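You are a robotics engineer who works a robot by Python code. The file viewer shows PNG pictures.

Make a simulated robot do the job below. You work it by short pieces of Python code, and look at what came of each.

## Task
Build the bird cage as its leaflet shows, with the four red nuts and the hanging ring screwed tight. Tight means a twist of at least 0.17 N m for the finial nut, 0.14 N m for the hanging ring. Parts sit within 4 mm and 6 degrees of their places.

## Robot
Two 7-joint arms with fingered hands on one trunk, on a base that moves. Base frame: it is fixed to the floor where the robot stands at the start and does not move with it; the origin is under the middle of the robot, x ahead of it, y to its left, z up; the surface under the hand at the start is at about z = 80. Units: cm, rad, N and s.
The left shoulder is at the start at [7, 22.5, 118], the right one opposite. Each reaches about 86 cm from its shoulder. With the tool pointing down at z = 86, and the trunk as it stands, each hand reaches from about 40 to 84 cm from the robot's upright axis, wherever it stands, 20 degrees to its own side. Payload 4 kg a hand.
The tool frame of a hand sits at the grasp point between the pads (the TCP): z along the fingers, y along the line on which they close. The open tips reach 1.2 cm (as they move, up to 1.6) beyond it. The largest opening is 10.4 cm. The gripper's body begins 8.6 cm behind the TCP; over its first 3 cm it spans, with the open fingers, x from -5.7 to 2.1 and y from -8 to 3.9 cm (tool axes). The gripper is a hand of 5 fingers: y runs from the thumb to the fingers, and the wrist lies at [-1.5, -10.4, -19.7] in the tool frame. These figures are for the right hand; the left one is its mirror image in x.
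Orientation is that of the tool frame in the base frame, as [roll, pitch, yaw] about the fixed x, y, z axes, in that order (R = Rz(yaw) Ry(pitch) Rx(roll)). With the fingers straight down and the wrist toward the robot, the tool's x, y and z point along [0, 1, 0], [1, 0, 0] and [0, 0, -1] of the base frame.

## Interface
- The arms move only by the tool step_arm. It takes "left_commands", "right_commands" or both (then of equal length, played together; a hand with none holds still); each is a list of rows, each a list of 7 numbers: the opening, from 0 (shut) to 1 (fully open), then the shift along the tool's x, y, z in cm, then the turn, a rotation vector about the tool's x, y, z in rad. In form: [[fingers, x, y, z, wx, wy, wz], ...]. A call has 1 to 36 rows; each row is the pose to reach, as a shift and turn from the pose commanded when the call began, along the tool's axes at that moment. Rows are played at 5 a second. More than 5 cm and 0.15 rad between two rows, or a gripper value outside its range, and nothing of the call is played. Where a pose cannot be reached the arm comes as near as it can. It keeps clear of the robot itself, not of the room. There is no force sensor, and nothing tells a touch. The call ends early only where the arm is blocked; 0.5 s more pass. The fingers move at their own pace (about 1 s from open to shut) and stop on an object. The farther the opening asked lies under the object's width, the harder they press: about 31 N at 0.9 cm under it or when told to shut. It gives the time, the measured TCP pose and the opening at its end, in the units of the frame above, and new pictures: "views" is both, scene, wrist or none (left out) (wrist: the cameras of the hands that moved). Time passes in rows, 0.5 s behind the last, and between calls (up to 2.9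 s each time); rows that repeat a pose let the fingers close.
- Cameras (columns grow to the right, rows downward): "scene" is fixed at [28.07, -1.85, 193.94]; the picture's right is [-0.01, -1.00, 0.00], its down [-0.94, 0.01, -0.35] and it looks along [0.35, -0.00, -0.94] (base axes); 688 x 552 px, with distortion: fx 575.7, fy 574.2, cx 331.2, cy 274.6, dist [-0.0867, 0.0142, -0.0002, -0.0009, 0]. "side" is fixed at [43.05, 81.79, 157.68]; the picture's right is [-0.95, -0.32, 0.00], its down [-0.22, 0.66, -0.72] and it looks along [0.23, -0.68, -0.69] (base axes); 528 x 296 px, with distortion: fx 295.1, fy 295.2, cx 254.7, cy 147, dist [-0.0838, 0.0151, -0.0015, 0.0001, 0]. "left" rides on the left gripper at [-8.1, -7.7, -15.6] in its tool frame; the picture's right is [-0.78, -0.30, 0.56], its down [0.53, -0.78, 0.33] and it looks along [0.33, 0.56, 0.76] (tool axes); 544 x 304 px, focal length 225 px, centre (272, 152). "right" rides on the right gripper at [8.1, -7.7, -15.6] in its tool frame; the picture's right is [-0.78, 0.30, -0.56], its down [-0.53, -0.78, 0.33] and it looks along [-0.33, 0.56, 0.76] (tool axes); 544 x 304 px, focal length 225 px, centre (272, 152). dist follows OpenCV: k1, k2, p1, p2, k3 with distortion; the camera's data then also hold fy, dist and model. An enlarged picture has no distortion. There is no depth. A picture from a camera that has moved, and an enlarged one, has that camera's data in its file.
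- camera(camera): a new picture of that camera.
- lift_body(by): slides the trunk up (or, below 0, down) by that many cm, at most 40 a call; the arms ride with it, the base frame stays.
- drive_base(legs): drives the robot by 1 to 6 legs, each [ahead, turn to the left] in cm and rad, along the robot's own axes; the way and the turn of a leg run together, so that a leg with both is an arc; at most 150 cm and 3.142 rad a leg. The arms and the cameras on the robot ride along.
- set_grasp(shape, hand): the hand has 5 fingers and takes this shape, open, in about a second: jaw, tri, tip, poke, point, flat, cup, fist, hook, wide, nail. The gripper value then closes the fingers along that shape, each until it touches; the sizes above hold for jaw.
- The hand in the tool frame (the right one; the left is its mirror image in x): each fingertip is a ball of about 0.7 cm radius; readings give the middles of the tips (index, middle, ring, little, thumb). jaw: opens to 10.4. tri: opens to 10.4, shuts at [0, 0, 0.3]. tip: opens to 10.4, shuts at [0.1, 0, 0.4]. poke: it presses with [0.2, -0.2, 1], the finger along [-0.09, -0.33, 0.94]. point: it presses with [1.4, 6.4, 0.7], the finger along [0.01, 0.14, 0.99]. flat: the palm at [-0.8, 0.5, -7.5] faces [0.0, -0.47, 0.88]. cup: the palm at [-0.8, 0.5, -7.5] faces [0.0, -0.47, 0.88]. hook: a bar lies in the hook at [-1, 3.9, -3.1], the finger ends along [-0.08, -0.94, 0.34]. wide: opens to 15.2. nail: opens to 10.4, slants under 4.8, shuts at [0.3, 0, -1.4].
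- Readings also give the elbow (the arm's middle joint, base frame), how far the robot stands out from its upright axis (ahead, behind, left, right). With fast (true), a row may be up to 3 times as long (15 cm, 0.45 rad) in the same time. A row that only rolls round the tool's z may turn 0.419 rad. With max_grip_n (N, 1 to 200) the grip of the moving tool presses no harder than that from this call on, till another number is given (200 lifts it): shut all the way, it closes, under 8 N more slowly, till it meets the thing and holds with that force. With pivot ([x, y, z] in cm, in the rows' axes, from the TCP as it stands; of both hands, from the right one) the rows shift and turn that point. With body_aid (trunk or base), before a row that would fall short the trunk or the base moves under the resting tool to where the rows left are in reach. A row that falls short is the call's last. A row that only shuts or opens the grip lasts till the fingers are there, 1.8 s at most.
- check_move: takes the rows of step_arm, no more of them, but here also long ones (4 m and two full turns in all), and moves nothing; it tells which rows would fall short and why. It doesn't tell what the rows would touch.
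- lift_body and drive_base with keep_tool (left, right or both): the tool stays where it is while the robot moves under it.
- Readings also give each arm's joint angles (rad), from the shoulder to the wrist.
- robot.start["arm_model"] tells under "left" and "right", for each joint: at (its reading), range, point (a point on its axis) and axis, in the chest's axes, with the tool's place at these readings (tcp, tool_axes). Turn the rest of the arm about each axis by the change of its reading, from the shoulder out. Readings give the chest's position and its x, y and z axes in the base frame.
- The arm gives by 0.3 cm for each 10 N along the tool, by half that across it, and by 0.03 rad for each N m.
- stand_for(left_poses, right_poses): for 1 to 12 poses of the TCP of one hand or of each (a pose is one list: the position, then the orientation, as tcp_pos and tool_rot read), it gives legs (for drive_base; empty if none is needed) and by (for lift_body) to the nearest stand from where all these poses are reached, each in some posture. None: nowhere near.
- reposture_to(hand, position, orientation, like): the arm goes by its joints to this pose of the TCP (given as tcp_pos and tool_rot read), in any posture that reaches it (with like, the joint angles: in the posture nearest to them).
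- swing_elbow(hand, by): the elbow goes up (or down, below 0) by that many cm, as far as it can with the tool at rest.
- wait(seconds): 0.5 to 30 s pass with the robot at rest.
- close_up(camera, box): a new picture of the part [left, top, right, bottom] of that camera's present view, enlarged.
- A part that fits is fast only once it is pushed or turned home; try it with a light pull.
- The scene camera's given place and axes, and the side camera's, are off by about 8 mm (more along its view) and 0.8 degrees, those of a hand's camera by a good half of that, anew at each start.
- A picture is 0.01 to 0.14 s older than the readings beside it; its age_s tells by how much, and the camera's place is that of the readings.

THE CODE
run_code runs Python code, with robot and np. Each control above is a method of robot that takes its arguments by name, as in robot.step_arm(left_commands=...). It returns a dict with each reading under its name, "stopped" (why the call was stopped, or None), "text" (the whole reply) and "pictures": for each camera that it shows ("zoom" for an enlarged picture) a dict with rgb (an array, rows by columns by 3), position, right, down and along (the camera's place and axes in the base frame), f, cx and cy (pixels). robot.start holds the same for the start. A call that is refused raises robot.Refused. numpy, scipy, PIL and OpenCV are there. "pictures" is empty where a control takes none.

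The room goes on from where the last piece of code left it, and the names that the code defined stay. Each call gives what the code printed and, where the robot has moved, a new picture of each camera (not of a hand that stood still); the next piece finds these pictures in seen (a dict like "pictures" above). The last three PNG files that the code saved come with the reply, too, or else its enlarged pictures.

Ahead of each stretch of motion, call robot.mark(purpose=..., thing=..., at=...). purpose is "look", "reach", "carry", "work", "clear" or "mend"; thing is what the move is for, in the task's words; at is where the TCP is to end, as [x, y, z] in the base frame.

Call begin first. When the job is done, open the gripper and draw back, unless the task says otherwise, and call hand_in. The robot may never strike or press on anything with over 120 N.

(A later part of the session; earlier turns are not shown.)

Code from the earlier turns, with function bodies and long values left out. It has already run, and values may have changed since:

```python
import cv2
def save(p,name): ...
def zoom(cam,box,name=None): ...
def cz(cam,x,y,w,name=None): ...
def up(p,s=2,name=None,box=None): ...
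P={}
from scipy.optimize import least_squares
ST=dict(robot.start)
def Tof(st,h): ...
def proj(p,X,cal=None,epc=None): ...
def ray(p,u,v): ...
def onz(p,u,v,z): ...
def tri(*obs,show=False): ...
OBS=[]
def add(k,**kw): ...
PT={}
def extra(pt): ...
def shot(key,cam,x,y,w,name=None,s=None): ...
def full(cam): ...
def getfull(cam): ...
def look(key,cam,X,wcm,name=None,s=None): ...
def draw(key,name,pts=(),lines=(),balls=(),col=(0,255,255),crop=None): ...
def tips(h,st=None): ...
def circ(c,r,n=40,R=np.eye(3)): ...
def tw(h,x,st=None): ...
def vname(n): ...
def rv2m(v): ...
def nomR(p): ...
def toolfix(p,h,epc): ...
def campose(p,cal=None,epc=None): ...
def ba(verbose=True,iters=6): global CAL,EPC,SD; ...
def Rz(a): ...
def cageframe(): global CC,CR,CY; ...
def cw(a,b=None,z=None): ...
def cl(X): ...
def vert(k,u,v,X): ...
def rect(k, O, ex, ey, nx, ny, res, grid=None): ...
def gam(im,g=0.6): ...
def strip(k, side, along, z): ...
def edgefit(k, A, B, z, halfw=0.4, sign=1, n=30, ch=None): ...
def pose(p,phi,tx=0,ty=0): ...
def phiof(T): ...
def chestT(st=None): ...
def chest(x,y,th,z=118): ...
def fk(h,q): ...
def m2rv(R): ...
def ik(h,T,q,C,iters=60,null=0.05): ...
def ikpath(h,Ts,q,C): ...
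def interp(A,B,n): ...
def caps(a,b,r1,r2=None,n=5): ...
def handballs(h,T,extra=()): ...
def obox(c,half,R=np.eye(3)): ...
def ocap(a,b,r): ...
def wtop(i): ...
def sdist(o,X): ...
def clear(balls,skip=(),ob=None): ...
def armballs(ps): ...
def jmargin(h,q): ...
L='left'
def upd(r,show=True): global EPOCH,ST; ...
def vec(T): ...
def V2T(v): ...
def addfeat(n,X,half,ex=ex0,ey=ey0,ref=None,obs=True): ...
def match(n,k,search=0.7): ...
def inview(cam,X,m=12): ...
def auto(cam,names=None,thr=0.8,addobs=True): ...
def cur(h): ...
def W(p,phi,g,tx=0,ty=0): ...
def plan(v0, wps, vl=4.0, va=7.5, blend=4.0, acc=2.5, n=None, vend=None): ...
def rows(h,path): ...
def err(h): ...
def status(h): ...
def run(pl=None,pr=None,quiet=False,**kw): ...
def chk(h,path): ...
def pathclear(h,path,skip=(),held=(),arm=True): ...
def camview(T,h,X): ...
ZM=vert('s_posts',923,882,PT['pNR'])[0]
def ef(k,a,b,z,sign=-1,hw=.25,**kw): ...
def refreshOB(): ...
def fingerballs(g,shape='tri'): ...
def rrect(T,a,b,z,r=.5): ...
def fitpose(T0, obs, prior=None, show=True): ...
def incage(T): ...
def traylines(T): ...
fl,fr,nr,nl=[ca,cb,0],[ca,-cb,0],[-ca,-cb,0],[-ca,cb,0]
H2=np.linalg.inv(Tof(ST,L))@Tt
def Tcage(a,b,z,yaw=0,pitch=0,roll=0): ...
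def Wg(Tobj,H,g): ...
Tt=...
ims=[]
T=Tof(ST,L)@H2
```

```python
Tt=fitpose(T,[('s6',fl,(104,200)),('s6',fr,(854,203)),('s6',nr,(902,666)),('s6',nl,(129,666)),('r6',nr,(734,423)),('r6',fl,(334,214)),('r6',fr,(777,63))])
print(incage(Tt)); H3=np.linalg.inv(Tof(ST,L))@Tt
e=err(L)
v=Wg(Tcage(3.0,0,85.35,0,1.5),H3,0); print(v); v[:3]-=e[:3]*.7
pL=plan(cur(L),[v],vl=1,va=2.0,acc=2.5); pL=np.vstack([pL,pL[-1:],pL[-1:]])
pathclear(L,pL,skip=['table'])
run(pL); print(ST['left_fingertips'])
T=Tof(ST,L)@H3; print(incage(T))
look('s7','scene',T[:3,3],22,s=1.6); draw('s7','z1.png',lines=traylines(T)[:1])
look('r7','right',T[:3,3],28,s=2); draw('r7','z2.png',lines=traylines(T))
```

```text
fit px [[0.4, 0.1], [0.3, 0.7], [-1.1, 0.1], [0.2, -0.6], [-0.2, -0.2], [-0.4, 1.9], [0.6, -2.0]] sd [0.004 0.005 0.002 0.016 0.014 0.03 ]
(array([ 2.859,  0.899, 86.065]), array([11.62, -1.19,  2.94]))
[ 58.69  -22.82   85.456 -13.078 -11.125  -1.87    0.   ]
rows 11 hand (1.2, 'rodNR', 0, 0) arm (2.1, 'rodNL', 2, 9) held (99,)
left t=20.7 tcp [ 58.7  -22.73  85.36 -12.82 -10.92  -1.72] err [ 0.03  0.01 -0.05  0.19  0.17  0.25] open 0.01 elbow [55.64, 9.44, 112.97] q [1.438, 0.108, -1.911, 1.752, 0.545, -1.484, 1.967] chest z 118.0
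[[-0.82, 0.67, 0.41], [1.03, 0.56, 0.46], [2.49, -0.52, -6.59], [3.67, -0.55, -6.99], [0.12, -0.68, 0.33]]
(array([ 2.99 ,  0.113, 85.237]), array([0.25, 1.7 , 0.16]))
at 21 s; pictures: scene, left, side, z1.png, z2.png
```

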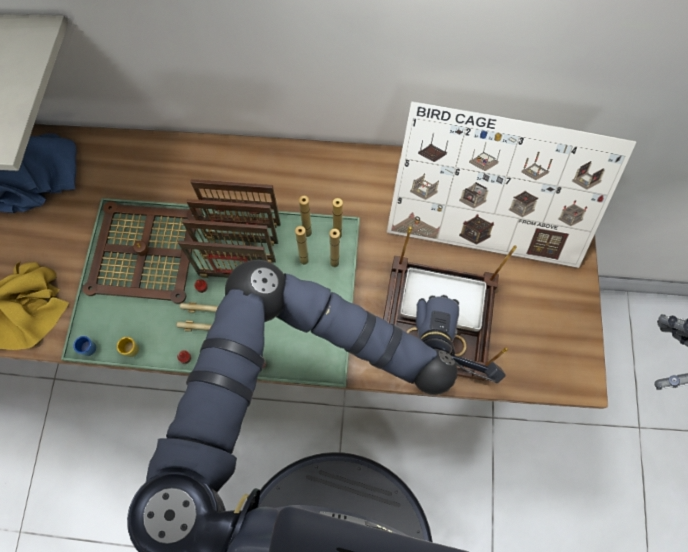

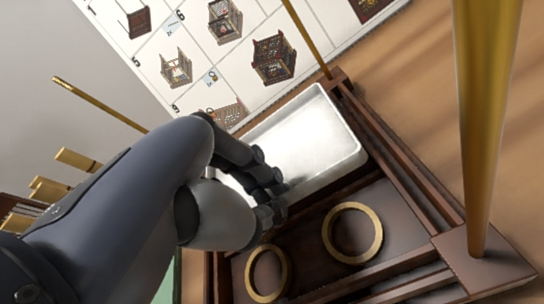

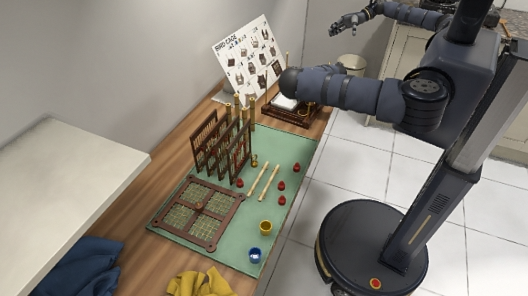

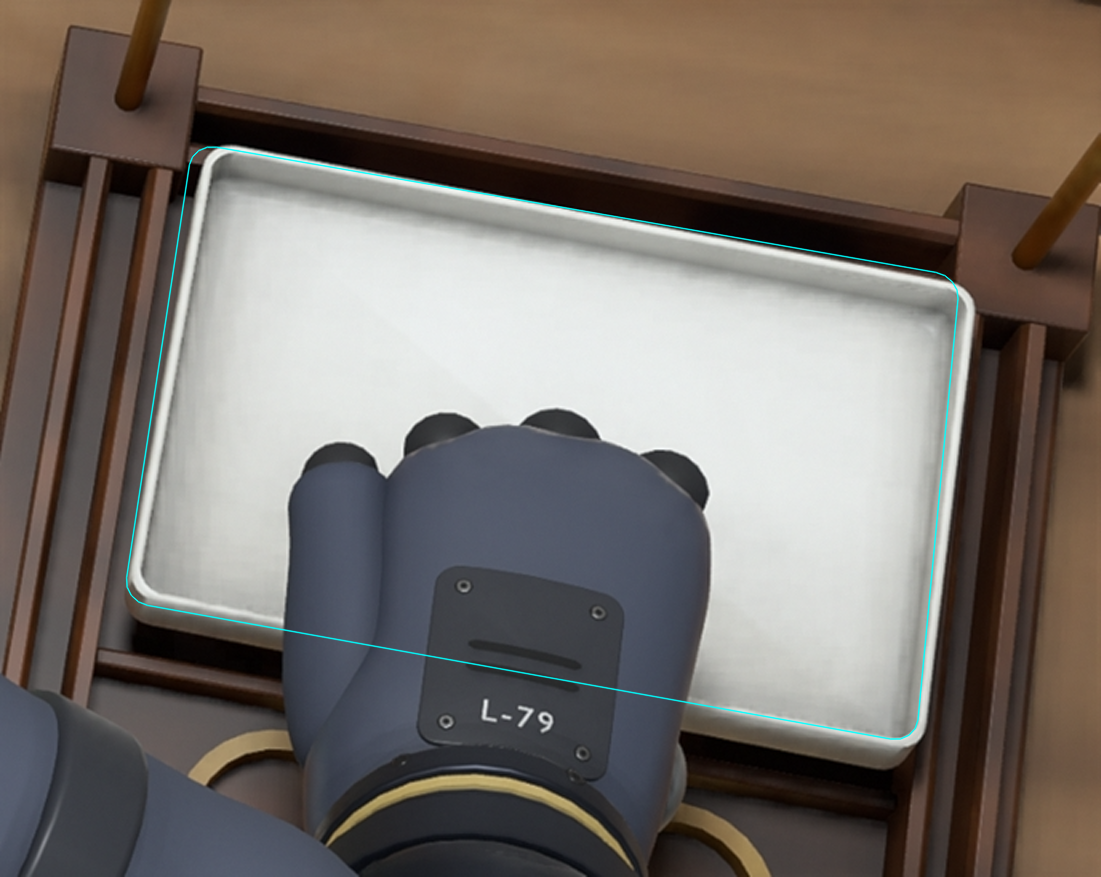

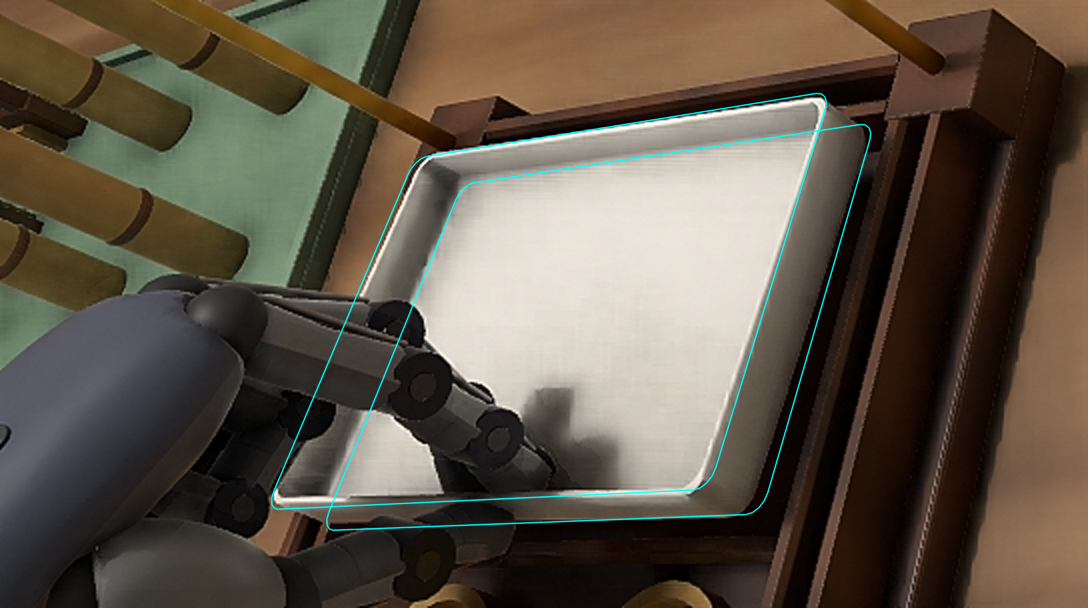

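```python
c=cur(L); v=c.copy(); v[:3]+=CR@[0.03,0.1,-2.0]; v[3]+=.5; v[4]-=1.0
pL=plan(c,[v],vl=.6,va=2.0)
run(pL); print(ST['left_fingertips'])
T=Tcage(3.06,0,83.14)
look('s7','scene',T[:3,3],22,s=1.4); draw('s7','z1.png',lines=traylines(T)[:1])
look('r7','right',T[:3,3],28,s=2); draw('r7','z2.png',lines=traylines(T)[:1])
```

```text
left t=22.3 tcp [ 58.76 -22.84  83.49 -12.54 -12.18  -1.95] err [ 0.04 -0.19  0.08 -0.09 -0.04  0.04] open 0.01 elbow [55.73, 9.24, 111.9] q [1.403, 0.093, -1.953, 1.724, 0.487, -1.475, 2.011] chest z 118.22
[[-0.82, 0.67, 0.41], [1.03, 0.56, 0.46], [2.49, -0.52, -6.59], [3.67, -0.55, -6.99], [0.07, -0.56, 0.26]]
at 22 s; pictures: scene, left, side, z1.png, z2.png
```

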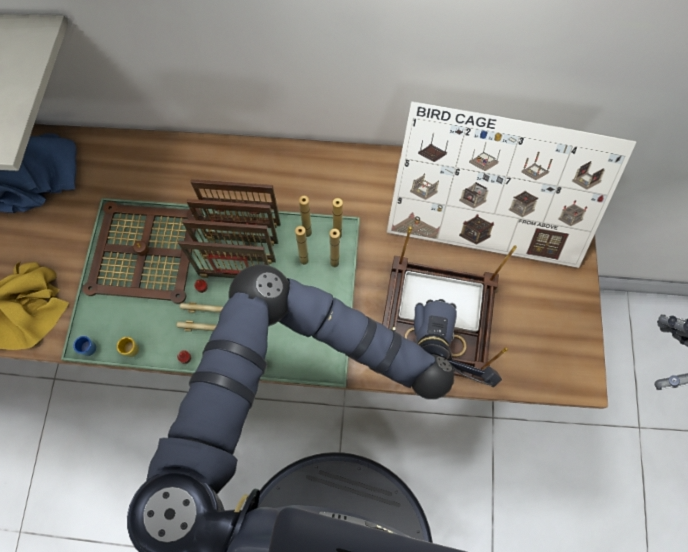

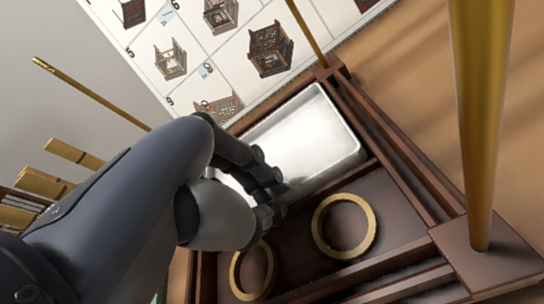

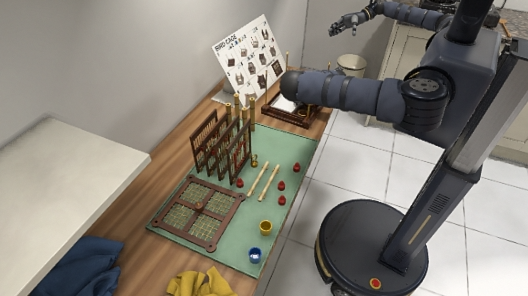

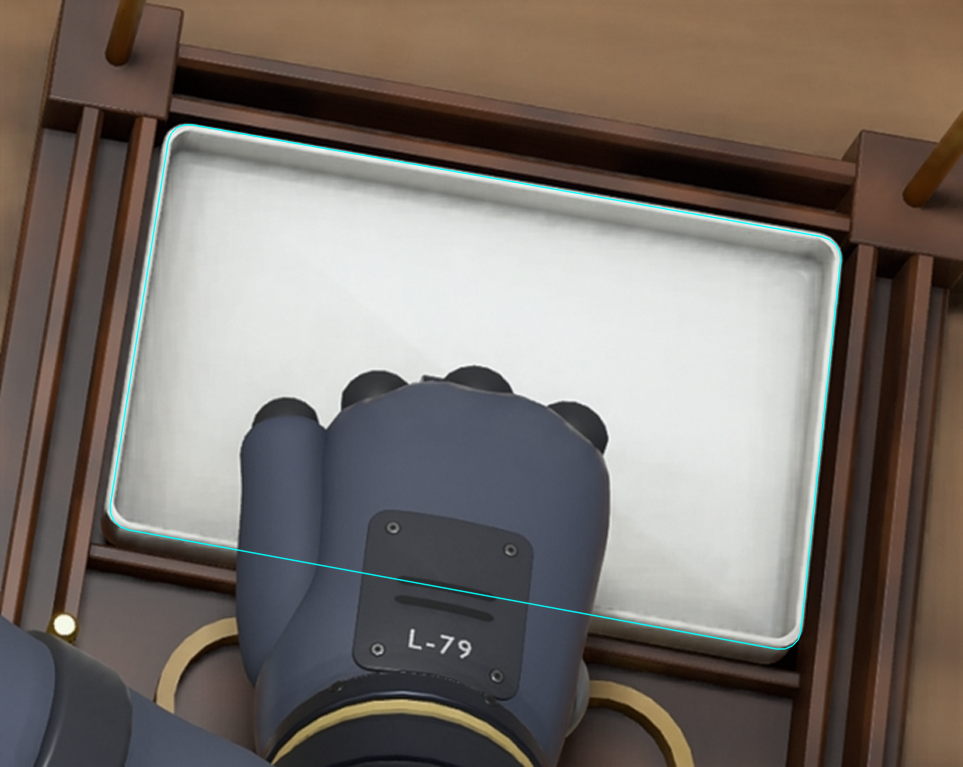

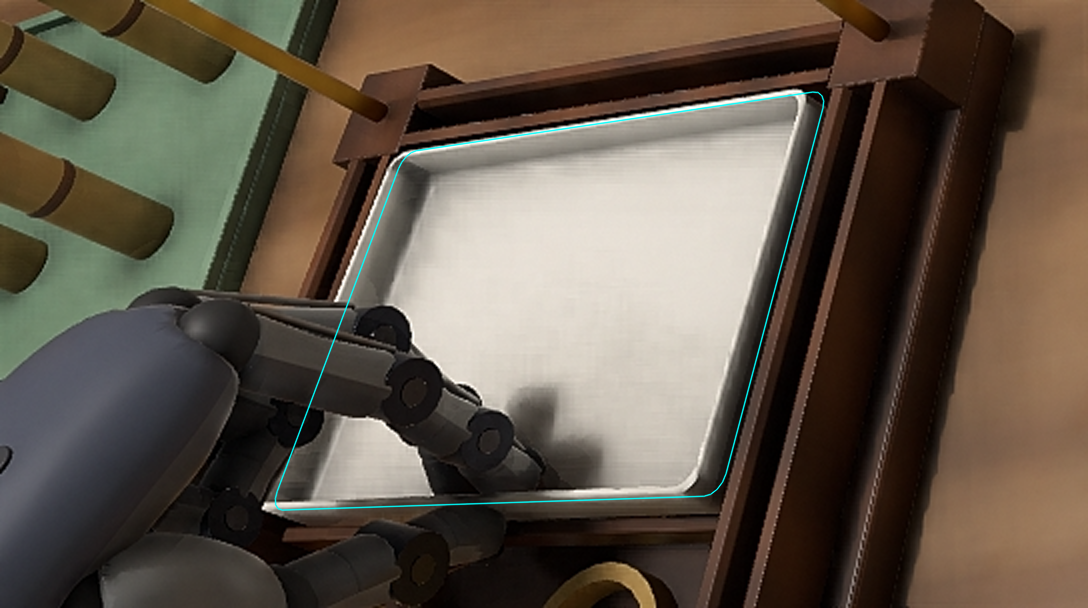

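```python
def circfit(k,X,r,sign,ch=None,hw=.25,R=np.eye(3),arc=(0,360),fixr=False,show=True):
    # fit a circle's edge on the plane through X (axes R); sign +1: brighter outside
    p=P[k]; X=np.array(X,float)
    g=p['rgb'].astype('f4'); g=g.mean(2) if ch is None else g@np.array(ch,'f4'); g=cv2.GaussianBlur(g,(0,0),.8)
    for it in range(3):
        q=np.radians(np.arange(arc[0],arc[1],3.)); rr=r+np.arange(-hw,hw,.005); D=np.c_[np.cos(q),np.sin(q),0*q]@R.T
        uv=(proj(p,X+D[:,None]*rr[None,:,None])/p['s']-.5).astype('f4'); I=cv2.remap(g,uv[...,0],uv[...,1],cv2.INTER_LINEAR)
        G=np.gradient(cv2.GaussianBlur(I,(11,1),2),axis=1); G=G*sign if sign else np.abs(G); ro=rr[G.argmax(1)]; A=np.c_[np.cos(q),np.sin(q),np.ones_like(q)]
        if fixr: A=A[:,:2]
        s=least_squares(lambda x:(A@x+r-ro)/.015,np.zeros(A.shape[1]),loss='cauchy'); X=X+R@[s.x[0],s.x[1],0]
        if not fixr: r+=s.x[2]
        hw=max(hw/2,.08)
    if show: print(k,'circle',X.round(3),'r %.3f'%r,'inl %.2f'%(np.abs(s.fun)<2).mean())
    return X,r,proj(p,X)
CUP={}
for n,X,ch in(('B',onz('d_cups',578,634,PT['cupY'][2]),[-.5,-1,1.5]),('Y',PT['cupY'],[1,.3,-1.3])):
    ims=[];o=[]
    for cam in('scene','side'):
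        k='c%s%s'%(n,cam); look(k,cam,X,8,s=1); Xc,r_,uv=circfit(k,X,1.5,1,hw=.2); o.append((k,*uv)); ims.append(draw(k,None,lines=[circ(Xc,r_),circ(Xc,1.79)])[:296,:528] if cam=='side' else draw(k,None,lines=[circ(Xc,r_),circ(Xc,1.79)])[126:422,80:608])
    CUP[n]=tri(*o,show=1); print(n,CUP[n]); save(np.hstack(ims),'z%s.png'%n)
c=cur(L); gB=CUP['B']*[1,1,0]+[0,0,ZM+3.0-.7+.35]
pL=plan(c+[0,0,-.2,0,0,0,.12],[W(c[:3]+[-.3,0,6],c[3],.15,c[4]),W(c[:3]+[-1,1,21],c[3]-4,.3,-4),W([53,5,104],-25,.5),W(gB+[0,-3,13],-25,.52),W(gB+[0,0,4],-25,.52)],blend=[2,3,8,5])
pathclear(L,pL,skip=['table']); print(chk(L,pL))
```

```text
cBscene circle [54.929 48.524 83.853] r 1.502 inl 0.73
cBside circle [54.898 48.491 83.853] r 1.508 inl 0.77
  miss [0.014, 0.014]
B [54.905 48.506 83.893]
cYscene circle [54.722 39.619 83.853] r 1.504 inl 0.76
cYside circle [54.685 39.596 83.853] r 1.506 inl 0.98
  miss [0.017, 0.017]
Y [54.698 39.609 83.881]
rows 27 hand (2.6, 'rodNR', 0, 0) arm (2.1, 'rodNL', 2, 0) held (99,)
left hand would fall short: row 13, 14, 15, 16, 17, 18, 19, 20, 21, 22, 23, 24, 25, 26, 27 (row 13: joint 4 at its end (1 is at the shoulder); short by 3.8 cm and 0.017 rad; another posture of the arm reaches the last pose; with body_aid the robot looks for a place from which the rows are in reach)
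left fingertips at the last pose, as now bent (base frame): [[55.1, 47.5, 87.1], [55.9, 49.1, 87.1], [55.5, 50.9, 94.1], [56.0, 52.0, 94.5], [54.4, 48.8, 87.3]]
at 22 s; pictures: scene, side, zB.png, zY.png
```

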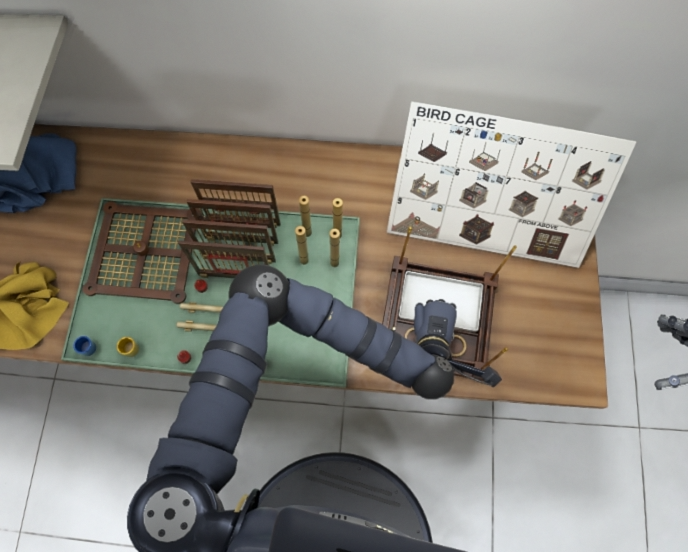

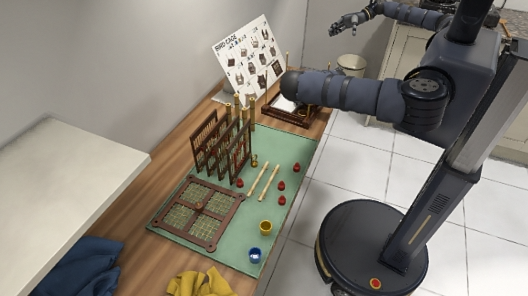

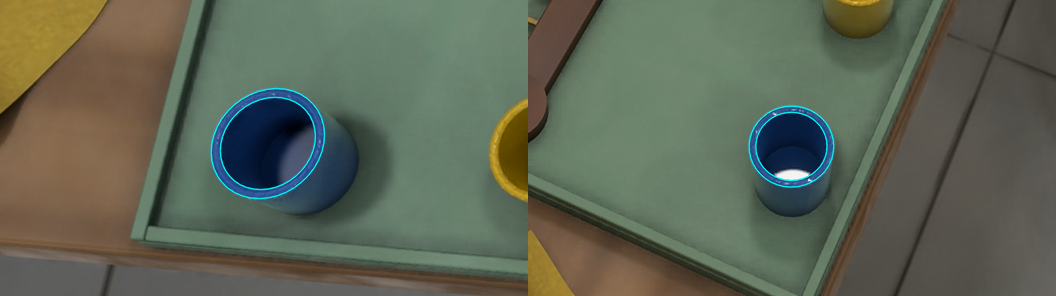

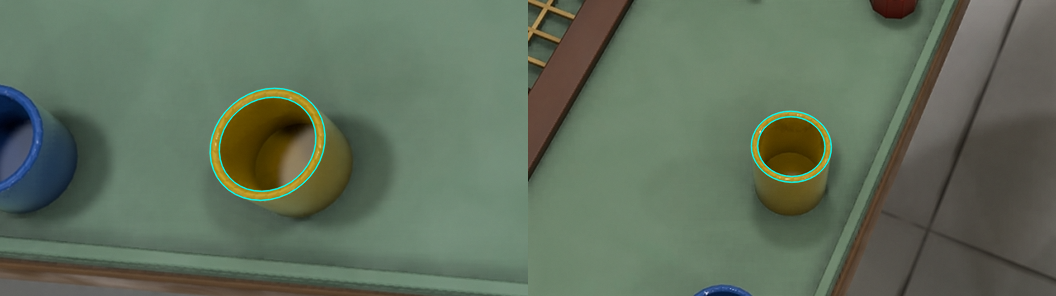

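```python
def ok(h,path):
    t=chk(h,path); g=t.startswith('every row is in reach')
    if not g: print(t)
    return g
c=cur(L); c1=c+[0,0,-.25,0,0,0,0]; c2=c1.copy(); c2[6]=.13
p1=np.vstack([c1,c1,c2,plan(c2,[W(c[:3]+[0,0,6],c[3],.15,c[4]),W(c[:3]+[0,0,13],c[3],.2,-8)],vl=3)])
p2=plan(c2,[W(c[:3]+[0,0,6],c[3],.15,c[4]),W(c[:3]+[0,0,22],c[3]-4,.3,-4),W([66,16,105],-30,.5),W(gB+[1.5,-2,14],-20,.52),W(gB+[0,0,3.5],-20,.52)],blend=[2,3,14,5])
pL=np.vstack([c1,c1,c2,p2]); pathclear(L,pL,skip=['table'])
if ok(L,pL):
    robot.mark(purpose='carry',thing='tray',at=list(map(float,c1[:3]))); run(pL[:1],quiet=True)
    robot.mark(purpose='reach',thing='blue cup',at=list(map(float,gB))); run(pL[2:]); print(ST['left_fingertips'])
    T=Tcage(3.06,0,83.14)
    look('s7','scene',cw(0,0,83),26,s=1.2); draw('s7','z1.png',lines=traylines(T)[:1])
    look('l8','left',CUP['B'],14,s=1.6); draw('l8','z2.png',lines=[circ(CUP['B'],1.5)],balls=[(x,.7) for x in tips(L)[[0,1,4]]])
```

```text
rows 32 hand (2.6, 'rodNR', 0, 0) arm (1.4, 'rodNL', 2, 2) held (99,)
left t=30.1 tcp [ 54.94  48.39  86.88 -20.04   0.03  -0.23] err [ 0.03 -0.12 -0.11 -0.2   0.11 -0.04] open 5.36 elbow [15.64, 49.09, 112.96] q [1.801, 2.215, -1.986, 1.792, 1.735, -0.81, -0.593] chest z 117.96
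[[-0.84, 3.46, 0.39], [0.84, 3.36, 0.46], [2.53, -0.75, -5.48], [3.72, -0.78, -6.25], [0.02, -3.53, 0.35]]
at 30 s; pictures: scene, left, side, z1.png, z2.png
```

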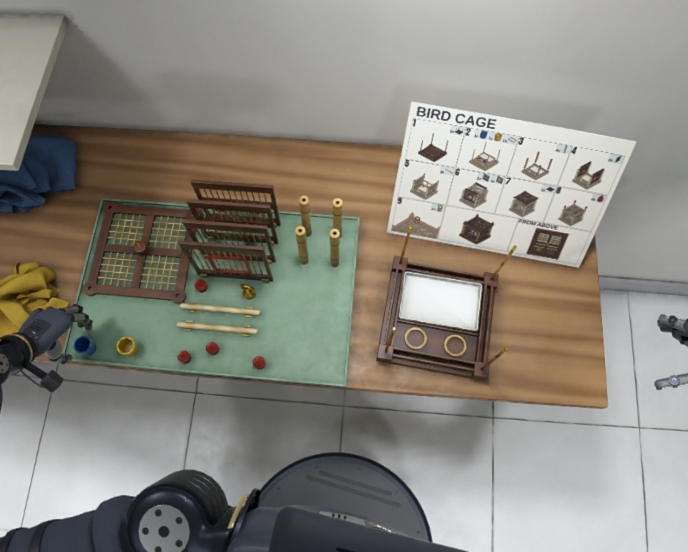

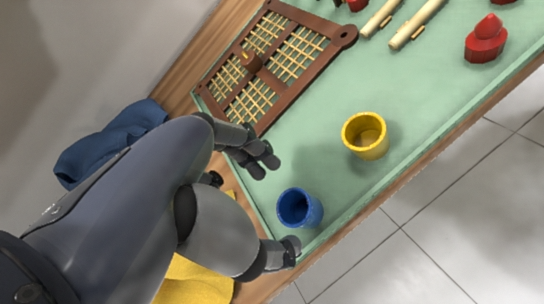

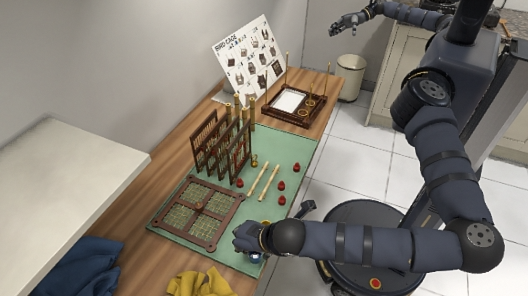

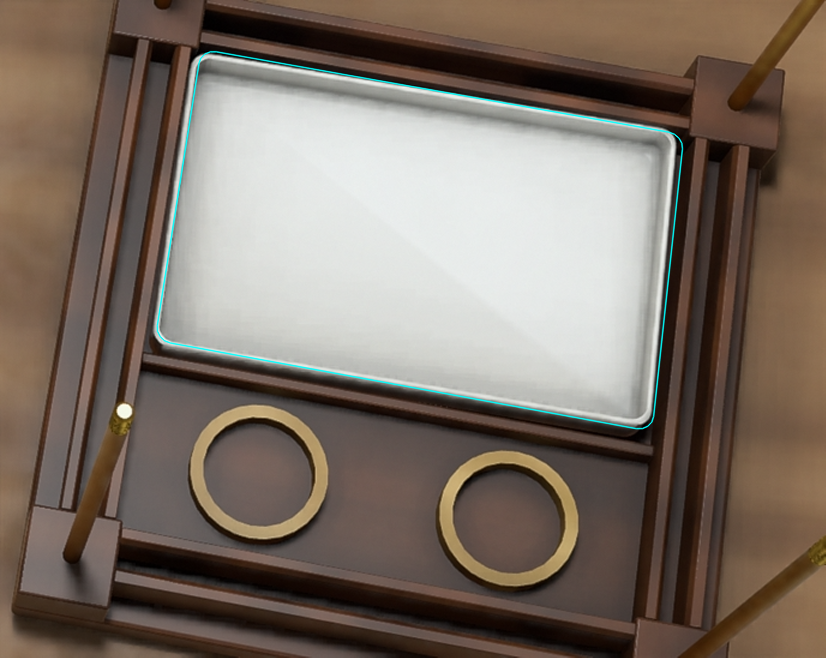

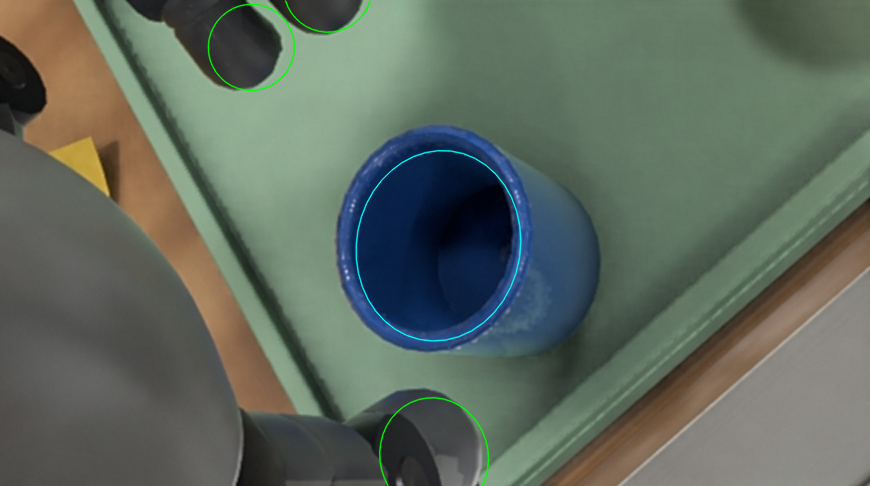

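```python
for n in 'BY':
    for cam in('scene','side'):
        k='c%s%s'%(n,cam); OBS.append((k,'rim'+n,*circfit(k,CUP[n],1.5,1,hw=.2,show=False)[2]))
    k='c%sleft'%n; look(k,'left',CUP[n],10,s=1); OBS.append((k,'rim'+n,*circfit(k,CUP[n],1.5,1,hw=.25)[2]))
auto('left',['grid0','grid1','grid2'],thr=.6)
ba(); cageframe(); cy=np.degrees(CY); refreshOB()
for n in 'BY': CUP[n]=PT['rim'+n].copy()
print(CUP)
ZM=vert('s_posts',923,882,PT['pNR'])[0]; ZF=vert('s_bf',347,662,PT['bFL_nl'])[0]; print(ZM,ZF)
gB=CUP['B']*[1,1,0]+[0,0,ZM+3.0-.75+.35]
e=err(L)[:3]*.6
pL=plan(cur(L),[W(gB-e,-20,.46)],vl=1.6); pL=np.vstack([pL,W(gB-e,-20,0.2)])
run(pL,max_grip_n=12); print(ST['left_fingertips'])
look('l9','left',CUP['B'],10,s=1.6); draw('l9','z2.png',lines=[circ(CUP['B'],1.5)],balls=[(x,.7) for x in tips(L)[[0,1,4]]])
```

```text
cBleft circle [55.108 48.509 83.893] r 1.507 inl 0.88
cYleft circle [54.905 39.551 83.881] r 1.503 inl 1.00
left 
rms 0.97 step 0.0 worst [('l0_t', 'L_o_tcap', [2.2, 3.6]), ('d0_R', 'R_o_tcap', [-3.3, -0.1]), ('r0_t', 'R_o_tcap', [2.0, -2.4]), ('s1_a', 'rNR', [1.8, -1.5]), ('l_roof', 'stud', [-1.7, -1.6]), ('s1_a', 'bFR_nl', [2.3, -0.1])]
scene [ 0.13  -0.426 -0.055] [-0.274  0.062 -0.065]  sd [0.047 0.045 0.045] [0.083 0.094 0.132]
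side [-0.133 -0.437  0.393] [ 0.155  0.128 -1.04 ]  sd [0.048 0.051 0.047] [0.098 0.105 0.135]
left [ 0.183 -0.186 -0.312] [-0.059 -0.421  1.084]  sd [0.083 0.077 0.073] [0.065 0.053 0.071]
right [0.227 0.066 0.416] [-0.015 -0.089 -0.197]  sd [0.085 0.076 0.074] [0.064 0.052 0.074]
('left', 12) [ 0.013  0.015 -0.022] [-0.057  0.006 -0.03 ]
cage [ 60.723 -22.919   0.   ] -11.498264923124749 18.98587424498146 18.98436235615952 ztip 100.47713254481646 zblock 83.31419381408043
{'B': array([54.965, 48.475, 83.954]), 'Y': array([54.75 , 39.583, 83.946])}
80.86624580393661 81.38509671369073
left t=32.5 tcp [ 55.03  48.41  83.45 -20.04   0.03  -0.23] err [ 0.09 -0.13 -0.08 -0.2   0.11 -0.04] open 3.17 elbow [16.03, 49.12, 111.73] q [1.869, 2.201, -2.122, 1.744, 1.721, -0.74, -0.635] chest z 118.24
[[-0.95, 2.23, 0.45], [0.85, 2.19, 0.32], [2.51, -0.71, -5.89], [3.63, -0.71, -6.42], [-0.06, -2.1, 0.19]]
at 32 s; pictures: scene, left, side, z2.png
```

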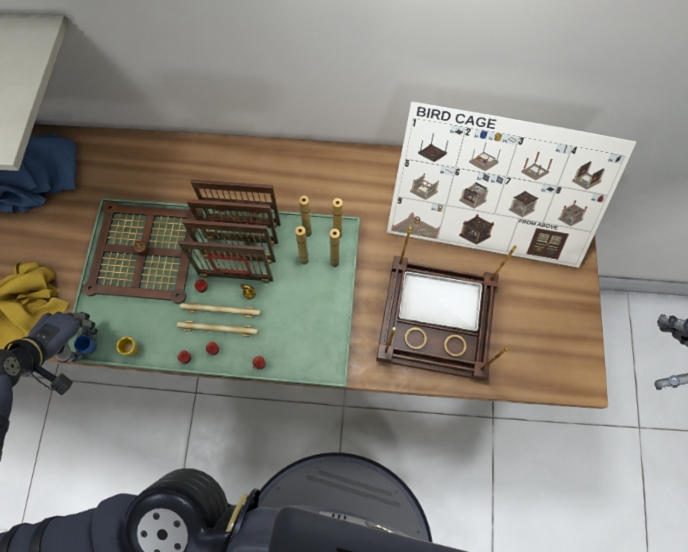

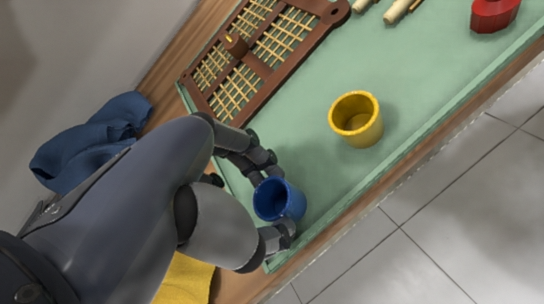

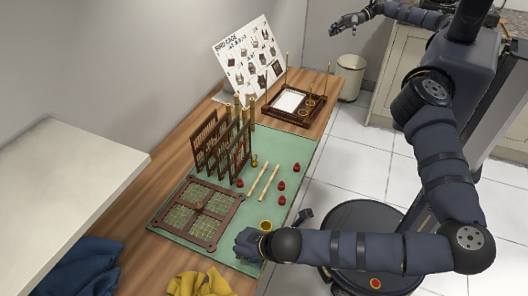

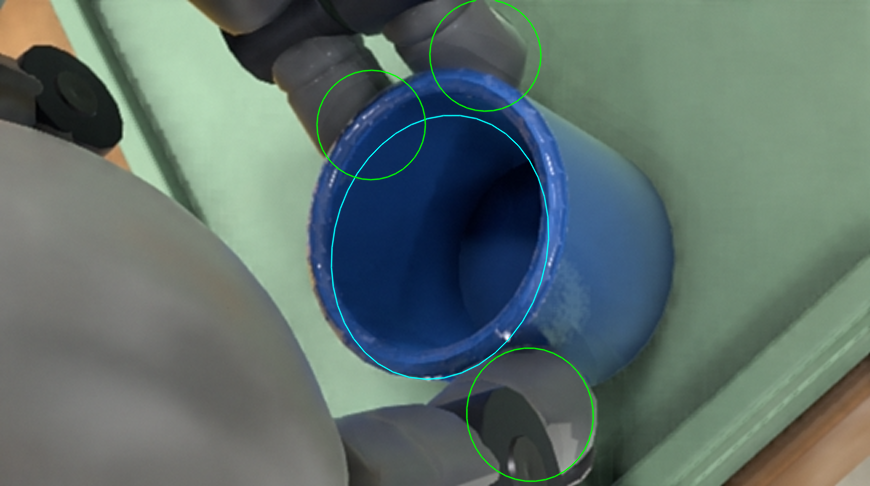

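```python
RING={'Y':cw(-5.47,3.98,82.2),'B':cw(-5.47,-3.98,82.2)}
for n in 'YB':
    k='ring'+n; look(k,'scene',RING[n],7,s=1); X1,r1,uv=circfit(k,RING[n],1.77,1,hw=.15); X2,r2,_=circfit(k,RING[n],2.19,-1,hw=.15)
    k2='ringr'+n; look(k2,'right',RING[n],9,s=1); X3,r3,uv3=circfit(k2,RING[n],2.19,-1,hw=.25)
    X=tri((k,*proj(k,(X1+X2)/2)),(k2,*uv3),show=1); print(n,cl(X)); RING[n]=X
c=cur(L); g=c[6]; dz=c[2]-ZM; tp=RING['B']*[1,1,0]+[0,0,82.95+dz]; ph=cy-38
pL=plan(c,[W(c[:3]+[0,0,4],-20,g),W(c[:3]+[3,-5,19],-24,g),W([67,16,106],-35,g),W([tp[0],tp[1],106],ph,g),W(tp,ph,g)],blend=[2,6,14,4])
held=[(np.array([0,0,1.2]),2.3)]
pathclear(L,pL,skip=['table'],held=held)
if ok(L,pL):
    robot.mark(purpose='carry',thing='blue cup',at=list(map(float,tp-[0,0,1.5]))); run(pL); print(ST['left_fingertips'])
    X=Tof(ST,L)[:3,3]
    look('l10','left',X-[0,0,1.5],14,'z1.png',s=2); look('r10','right',X-[0,0,1.5],12,'z2.png',s=2); look('s10','scene',X-[0,0,1.5],12,'z3.png',s=1.3)
```

```text
ringY circle [ 56.22  -17.933  82.2  ] r 1.782 inl 1.00
ringY circle [ 56.218 -17.934  82.2  ] r 2.192 inl 1.00
ringrY circle [ 56.199 -18.009  82.2  ] r 2.188 inl 1.00
  miss [0.004, 0.004]
Y [-5.396  3.983 82.146]
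ringB circle [ 54.619 -25.75   82.2  ] r 1.783 inl 1.00
ringB circle [ 54.619 -25.75   82.2  ] r 2.193 inl 1.00
ringrB circle [ 54.624 -25.817  82.2  ] r 2.186 inl 0.98
  miss [0.007, 0.007]
B [-5.395 -4.    82.147]
rows 30 hand (3.7, 'rodNL', 8, 29) arm (2.0, 'rodNL', 1, 29) held (4.3, 'rodNR', 0, 24)
left t=39.0 tcp [ 54.66 -25.84  85.54 -49.38  -0.26   0.  ] err [ 0.02 -0.08 -0.08 -0.2  -0.17  0.12] open 2.97 elbow [56.33, 12.49, 112.31] q [1.391, 0.195, -1.775, 1.737, 0.728, -1.082, 1.239] chest z 118.26
[[-0.93, 2.17, 0.41], [0.85, 2.19, 0.32], [2.5, -0.4, -6.6], [3.61, -0.5, -7.13], [0.08, -2.12, 0.16]]
at 39 s; pictures: scene, left, side, z1.png, z2.png, z3.png
```

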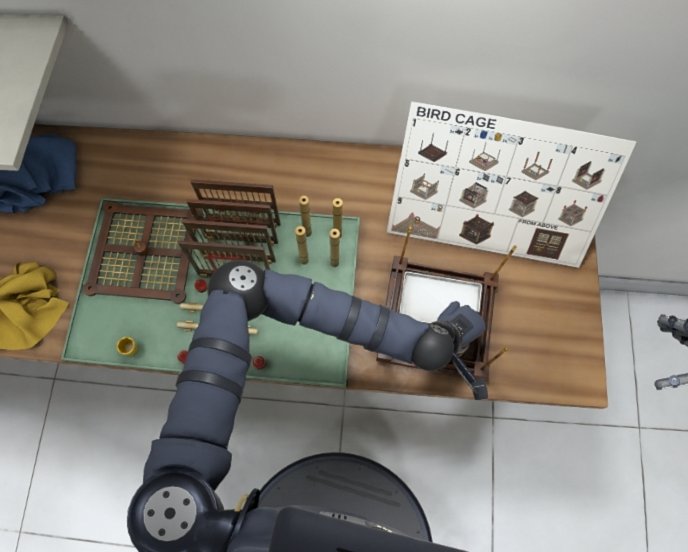

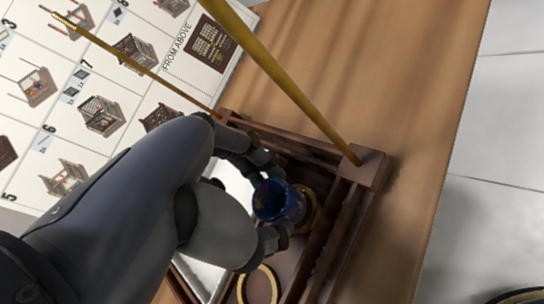

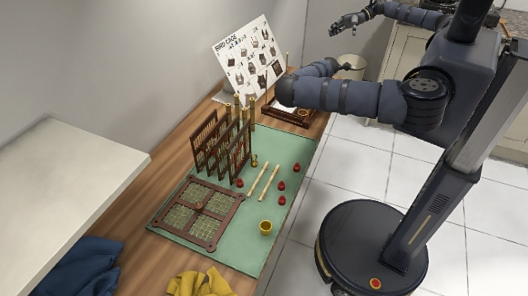

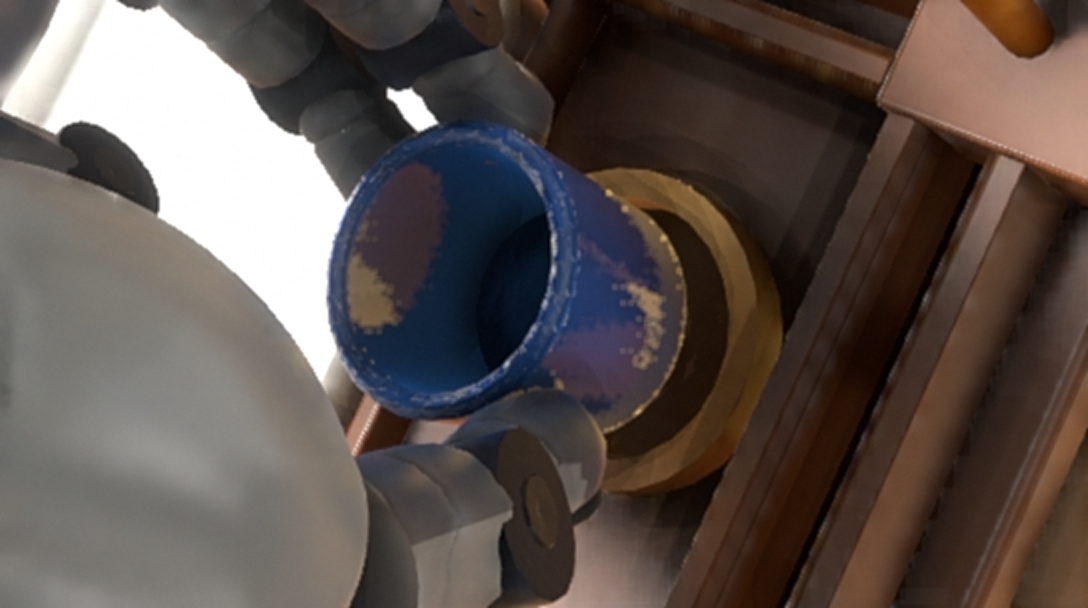

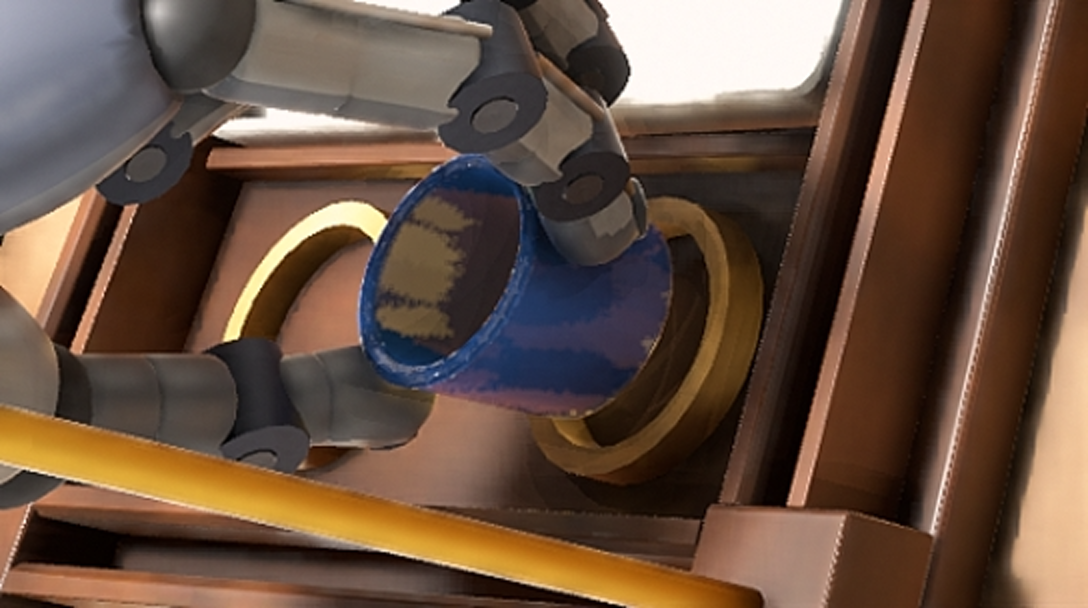

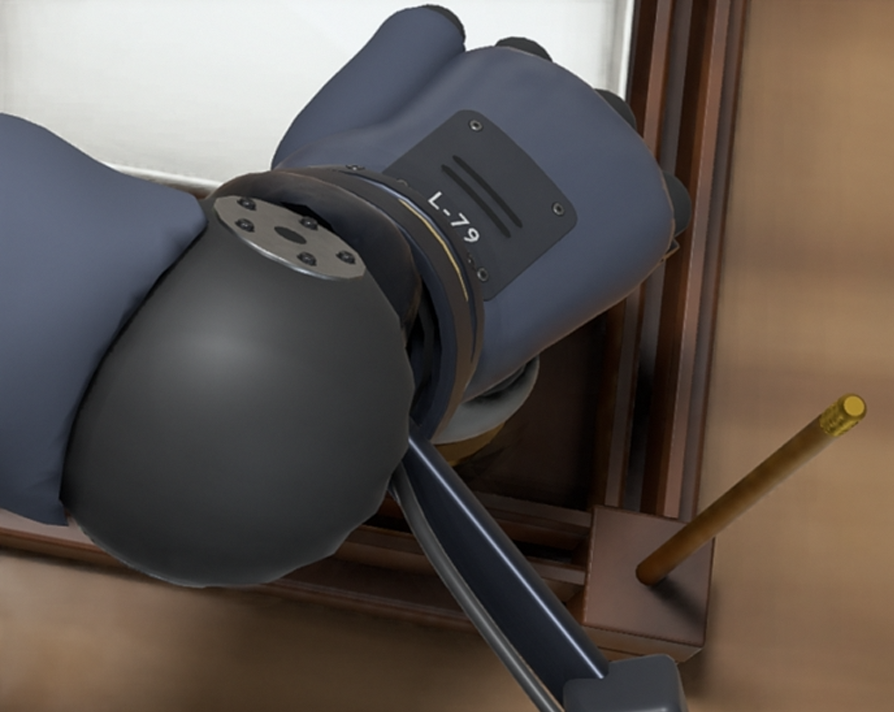

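```python
def curved(k,curve,pts):
    uv=proj(k,np.array(curve)); a,b=uv[:-1],uv[1:]; out=[]
    for p in np.array(pts,float):
        s=np.clip(((p-a)*(b-a)).sum(1)/np.maximum(((b-a)**2).sum(1),1e-9),0,1); d=p-(a+s[:,None]*(b-a)); i=np.linalg.norm(d,axis=1).argmin()
        t=b[i]-a[i]; out.append(np.linalg.norm(d[i])*np.sign(t[0]*d[i][1]-t[1]*d[i][0]))
    return np.array(out)
def fitrev(X0,obs,ptilt=.2,ppos=(2,2,2),R0_=np.eye(3),show=True):
    # body of revolution; obs: (picture, height over X0, radius, edge pixels)
    def res(x):
        R=rv2m(np.r_[x[3:5],0])@R0_; r=[curved(k,circ(X0+x[:3]+R[:,2]*h,rad,90,R),pts)/1.5 for k,h,rad,pts in obs]
        return np.concatenate(r+[x[:3]/np.array(ppos),x[3:5]/ptilt])
    s=least_squares(res,np.zeros(5),loss='soft_l1',f_scale=1.5,diff_step=None,x_scale=[.1,.1,.1,.02,.02]); R=rv2m(np.r_[s.x[3:5],0])@R0_
    if show: print('fit rms px %.1f'%(1.5*np.sqrt((s.fun[:-5]**2).mean())),'at',(X0+s.x[:3]).round(3),'axis',R[:,2].round(3),'sd',np.sqrt(np.diag(np.linalg.inv(s.jac.T@s.jac))))
    return X0+s.x[:3],R
Xr,_=fitrev(RING['B'],[('l10',0,1.782,[(660,208),(700,235),(722,275),(729,320),(720,375),(690,425),(640,452),(610,457)]),('l10',0,2.19,[(590,174),(630,168),(690,185),(735,235)]),('r10',0,1.782,[(690,235),(706,265),(708,310),(690,370),(655,420),(610,446),(575,443),(553,420)])],ptilt=1e-4)
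Xc,Rc=fitrev(np.array([*X[:2],82.9]),[('l10',2.98,1.79,[(329,285),(338,345),(365,392),(425,419),(345,208),(385,155),(430,128),(480,122),(578,250),(565,320),(540,370)]),('l10',0.0,1.7,[(650,218),(678,260),(687,310),(675,365),(645,408),(610,431)]),
 ('r10',2.98,1.79,[(360,320),(372,260),(400,205),(440,168),(475,154),(375,368),(410,388),(450,375),(490,338),(520,285),(535,240)]),('r10',0,1.7,[(665,240),(673,275),(665,325),(640,370),(605,405),(570,417)])])
print(RING['B'],Xc-Xr)
for k,n in(('l10','z1.png'),('r10','z2.png')): draw(k,n,lines=[circ(Xr,1.782),circ(Xr,2.19),circ(Xc,1.7,R=Rc),circ(Xc+Rc[:,2]*2.98,1.79,R=Rc)])
```

```text
fit rms px 2.3 at [ 54.666 -25.849  82.253] axis [-0. -0.  1.] sd [0.012 0.01  0.019 0.    0.   ]
fit rms px 2.6 at [ 54.799 -25.891  83.141] axis [-0.011 -0.01   1.   ] sd [0.014 0.016 0.014 0.006 0.005]
[ 54.639 -25.763  82.147] [ 0.133 -0.041  0.888]
at 39 s; pictures: z1.png, z2.png
```

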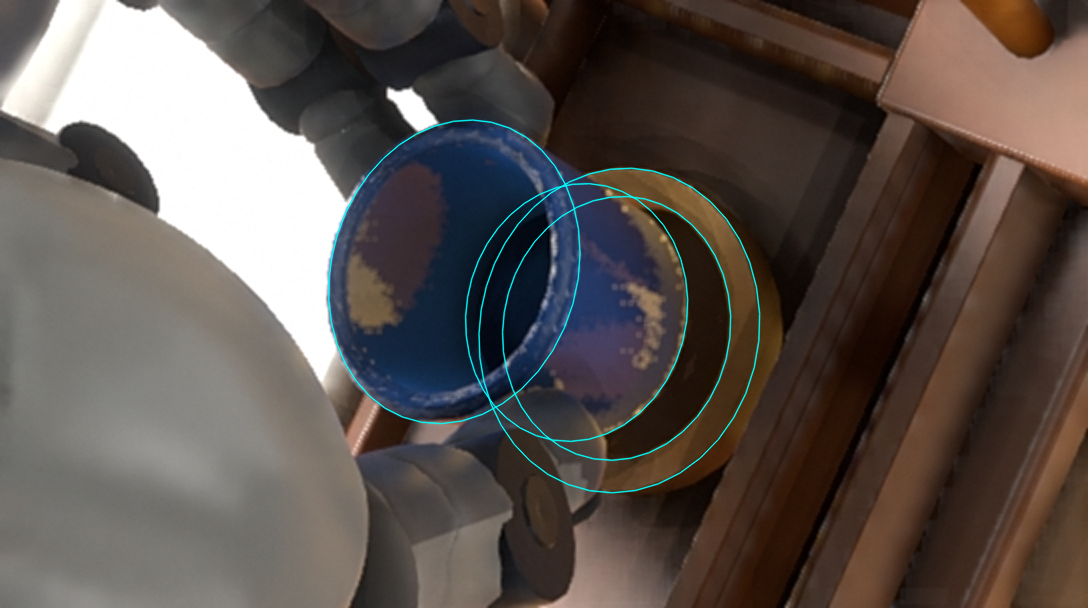

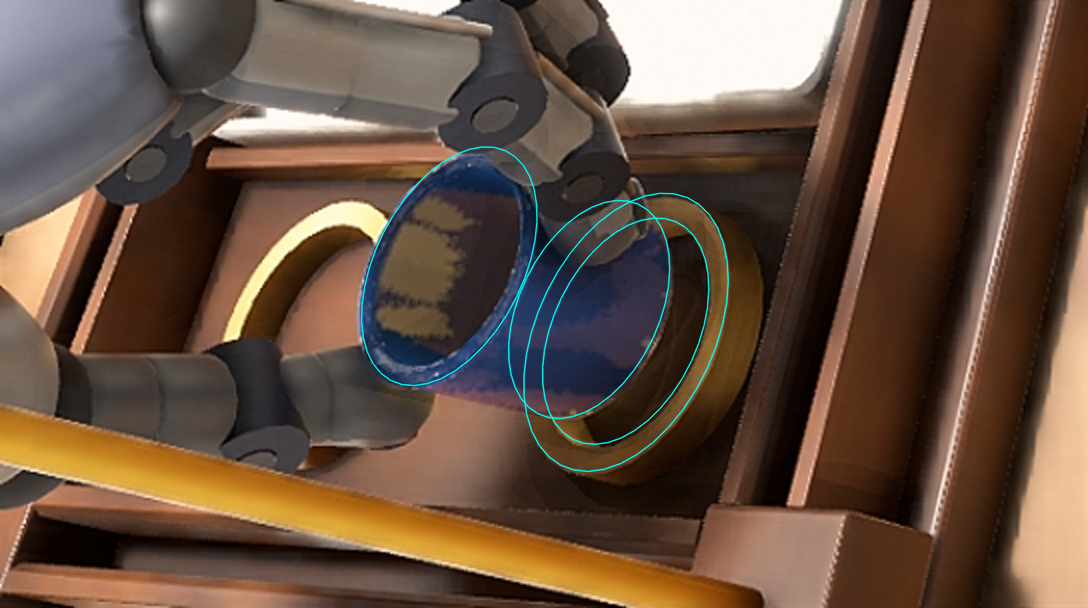

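```python
c=cur(L); a=c.copy(); a[:3]+=[-.12,.04,-.55]; b=a.copy(); b[2]-=.45; d=b.copy(); d[2]-=.55
run(np.vstack([a,a,(a+b)/2,b,(b+d)/2,d])); print(ST['left_fingertips'])
X=RING['B']*[1,1,0]+[0,0,ZF]
look('l11','left',X+[0,0,1.5],14,s=1.6); look('r11','right',X+[0,0,1.5],12,s=1.6)
for k,n in(('l11','z1.png'),('r11','z2.png')): draw(k,n,lines=[circ(RING['B'],2.19),circ(X+[0,0,3],1.79)])
```

```text
left t=40.6 tcp [ 54.64 -25.74  84.03 -49.38  -0.26   0.  ] err [ 0.12 -0.02 -0.04 -0.2  -0.17  0.12] open 2.87 elbow [55.94, 12.26, 111.41] q [1.389, 0.187, -1.803, 1.723, 0.714, -1.059, 1.26] chest z 117.78
[[-0.93, 2.17, 0.41], [0.94, 2.06, 0.37], [2.5, -0.4, -6.6], [3.61, -0.5, -7.13], [-0.04, -2.07, 0.27]]
at 41 s; pictures: scene, left, side, z1.png, z2.png
```

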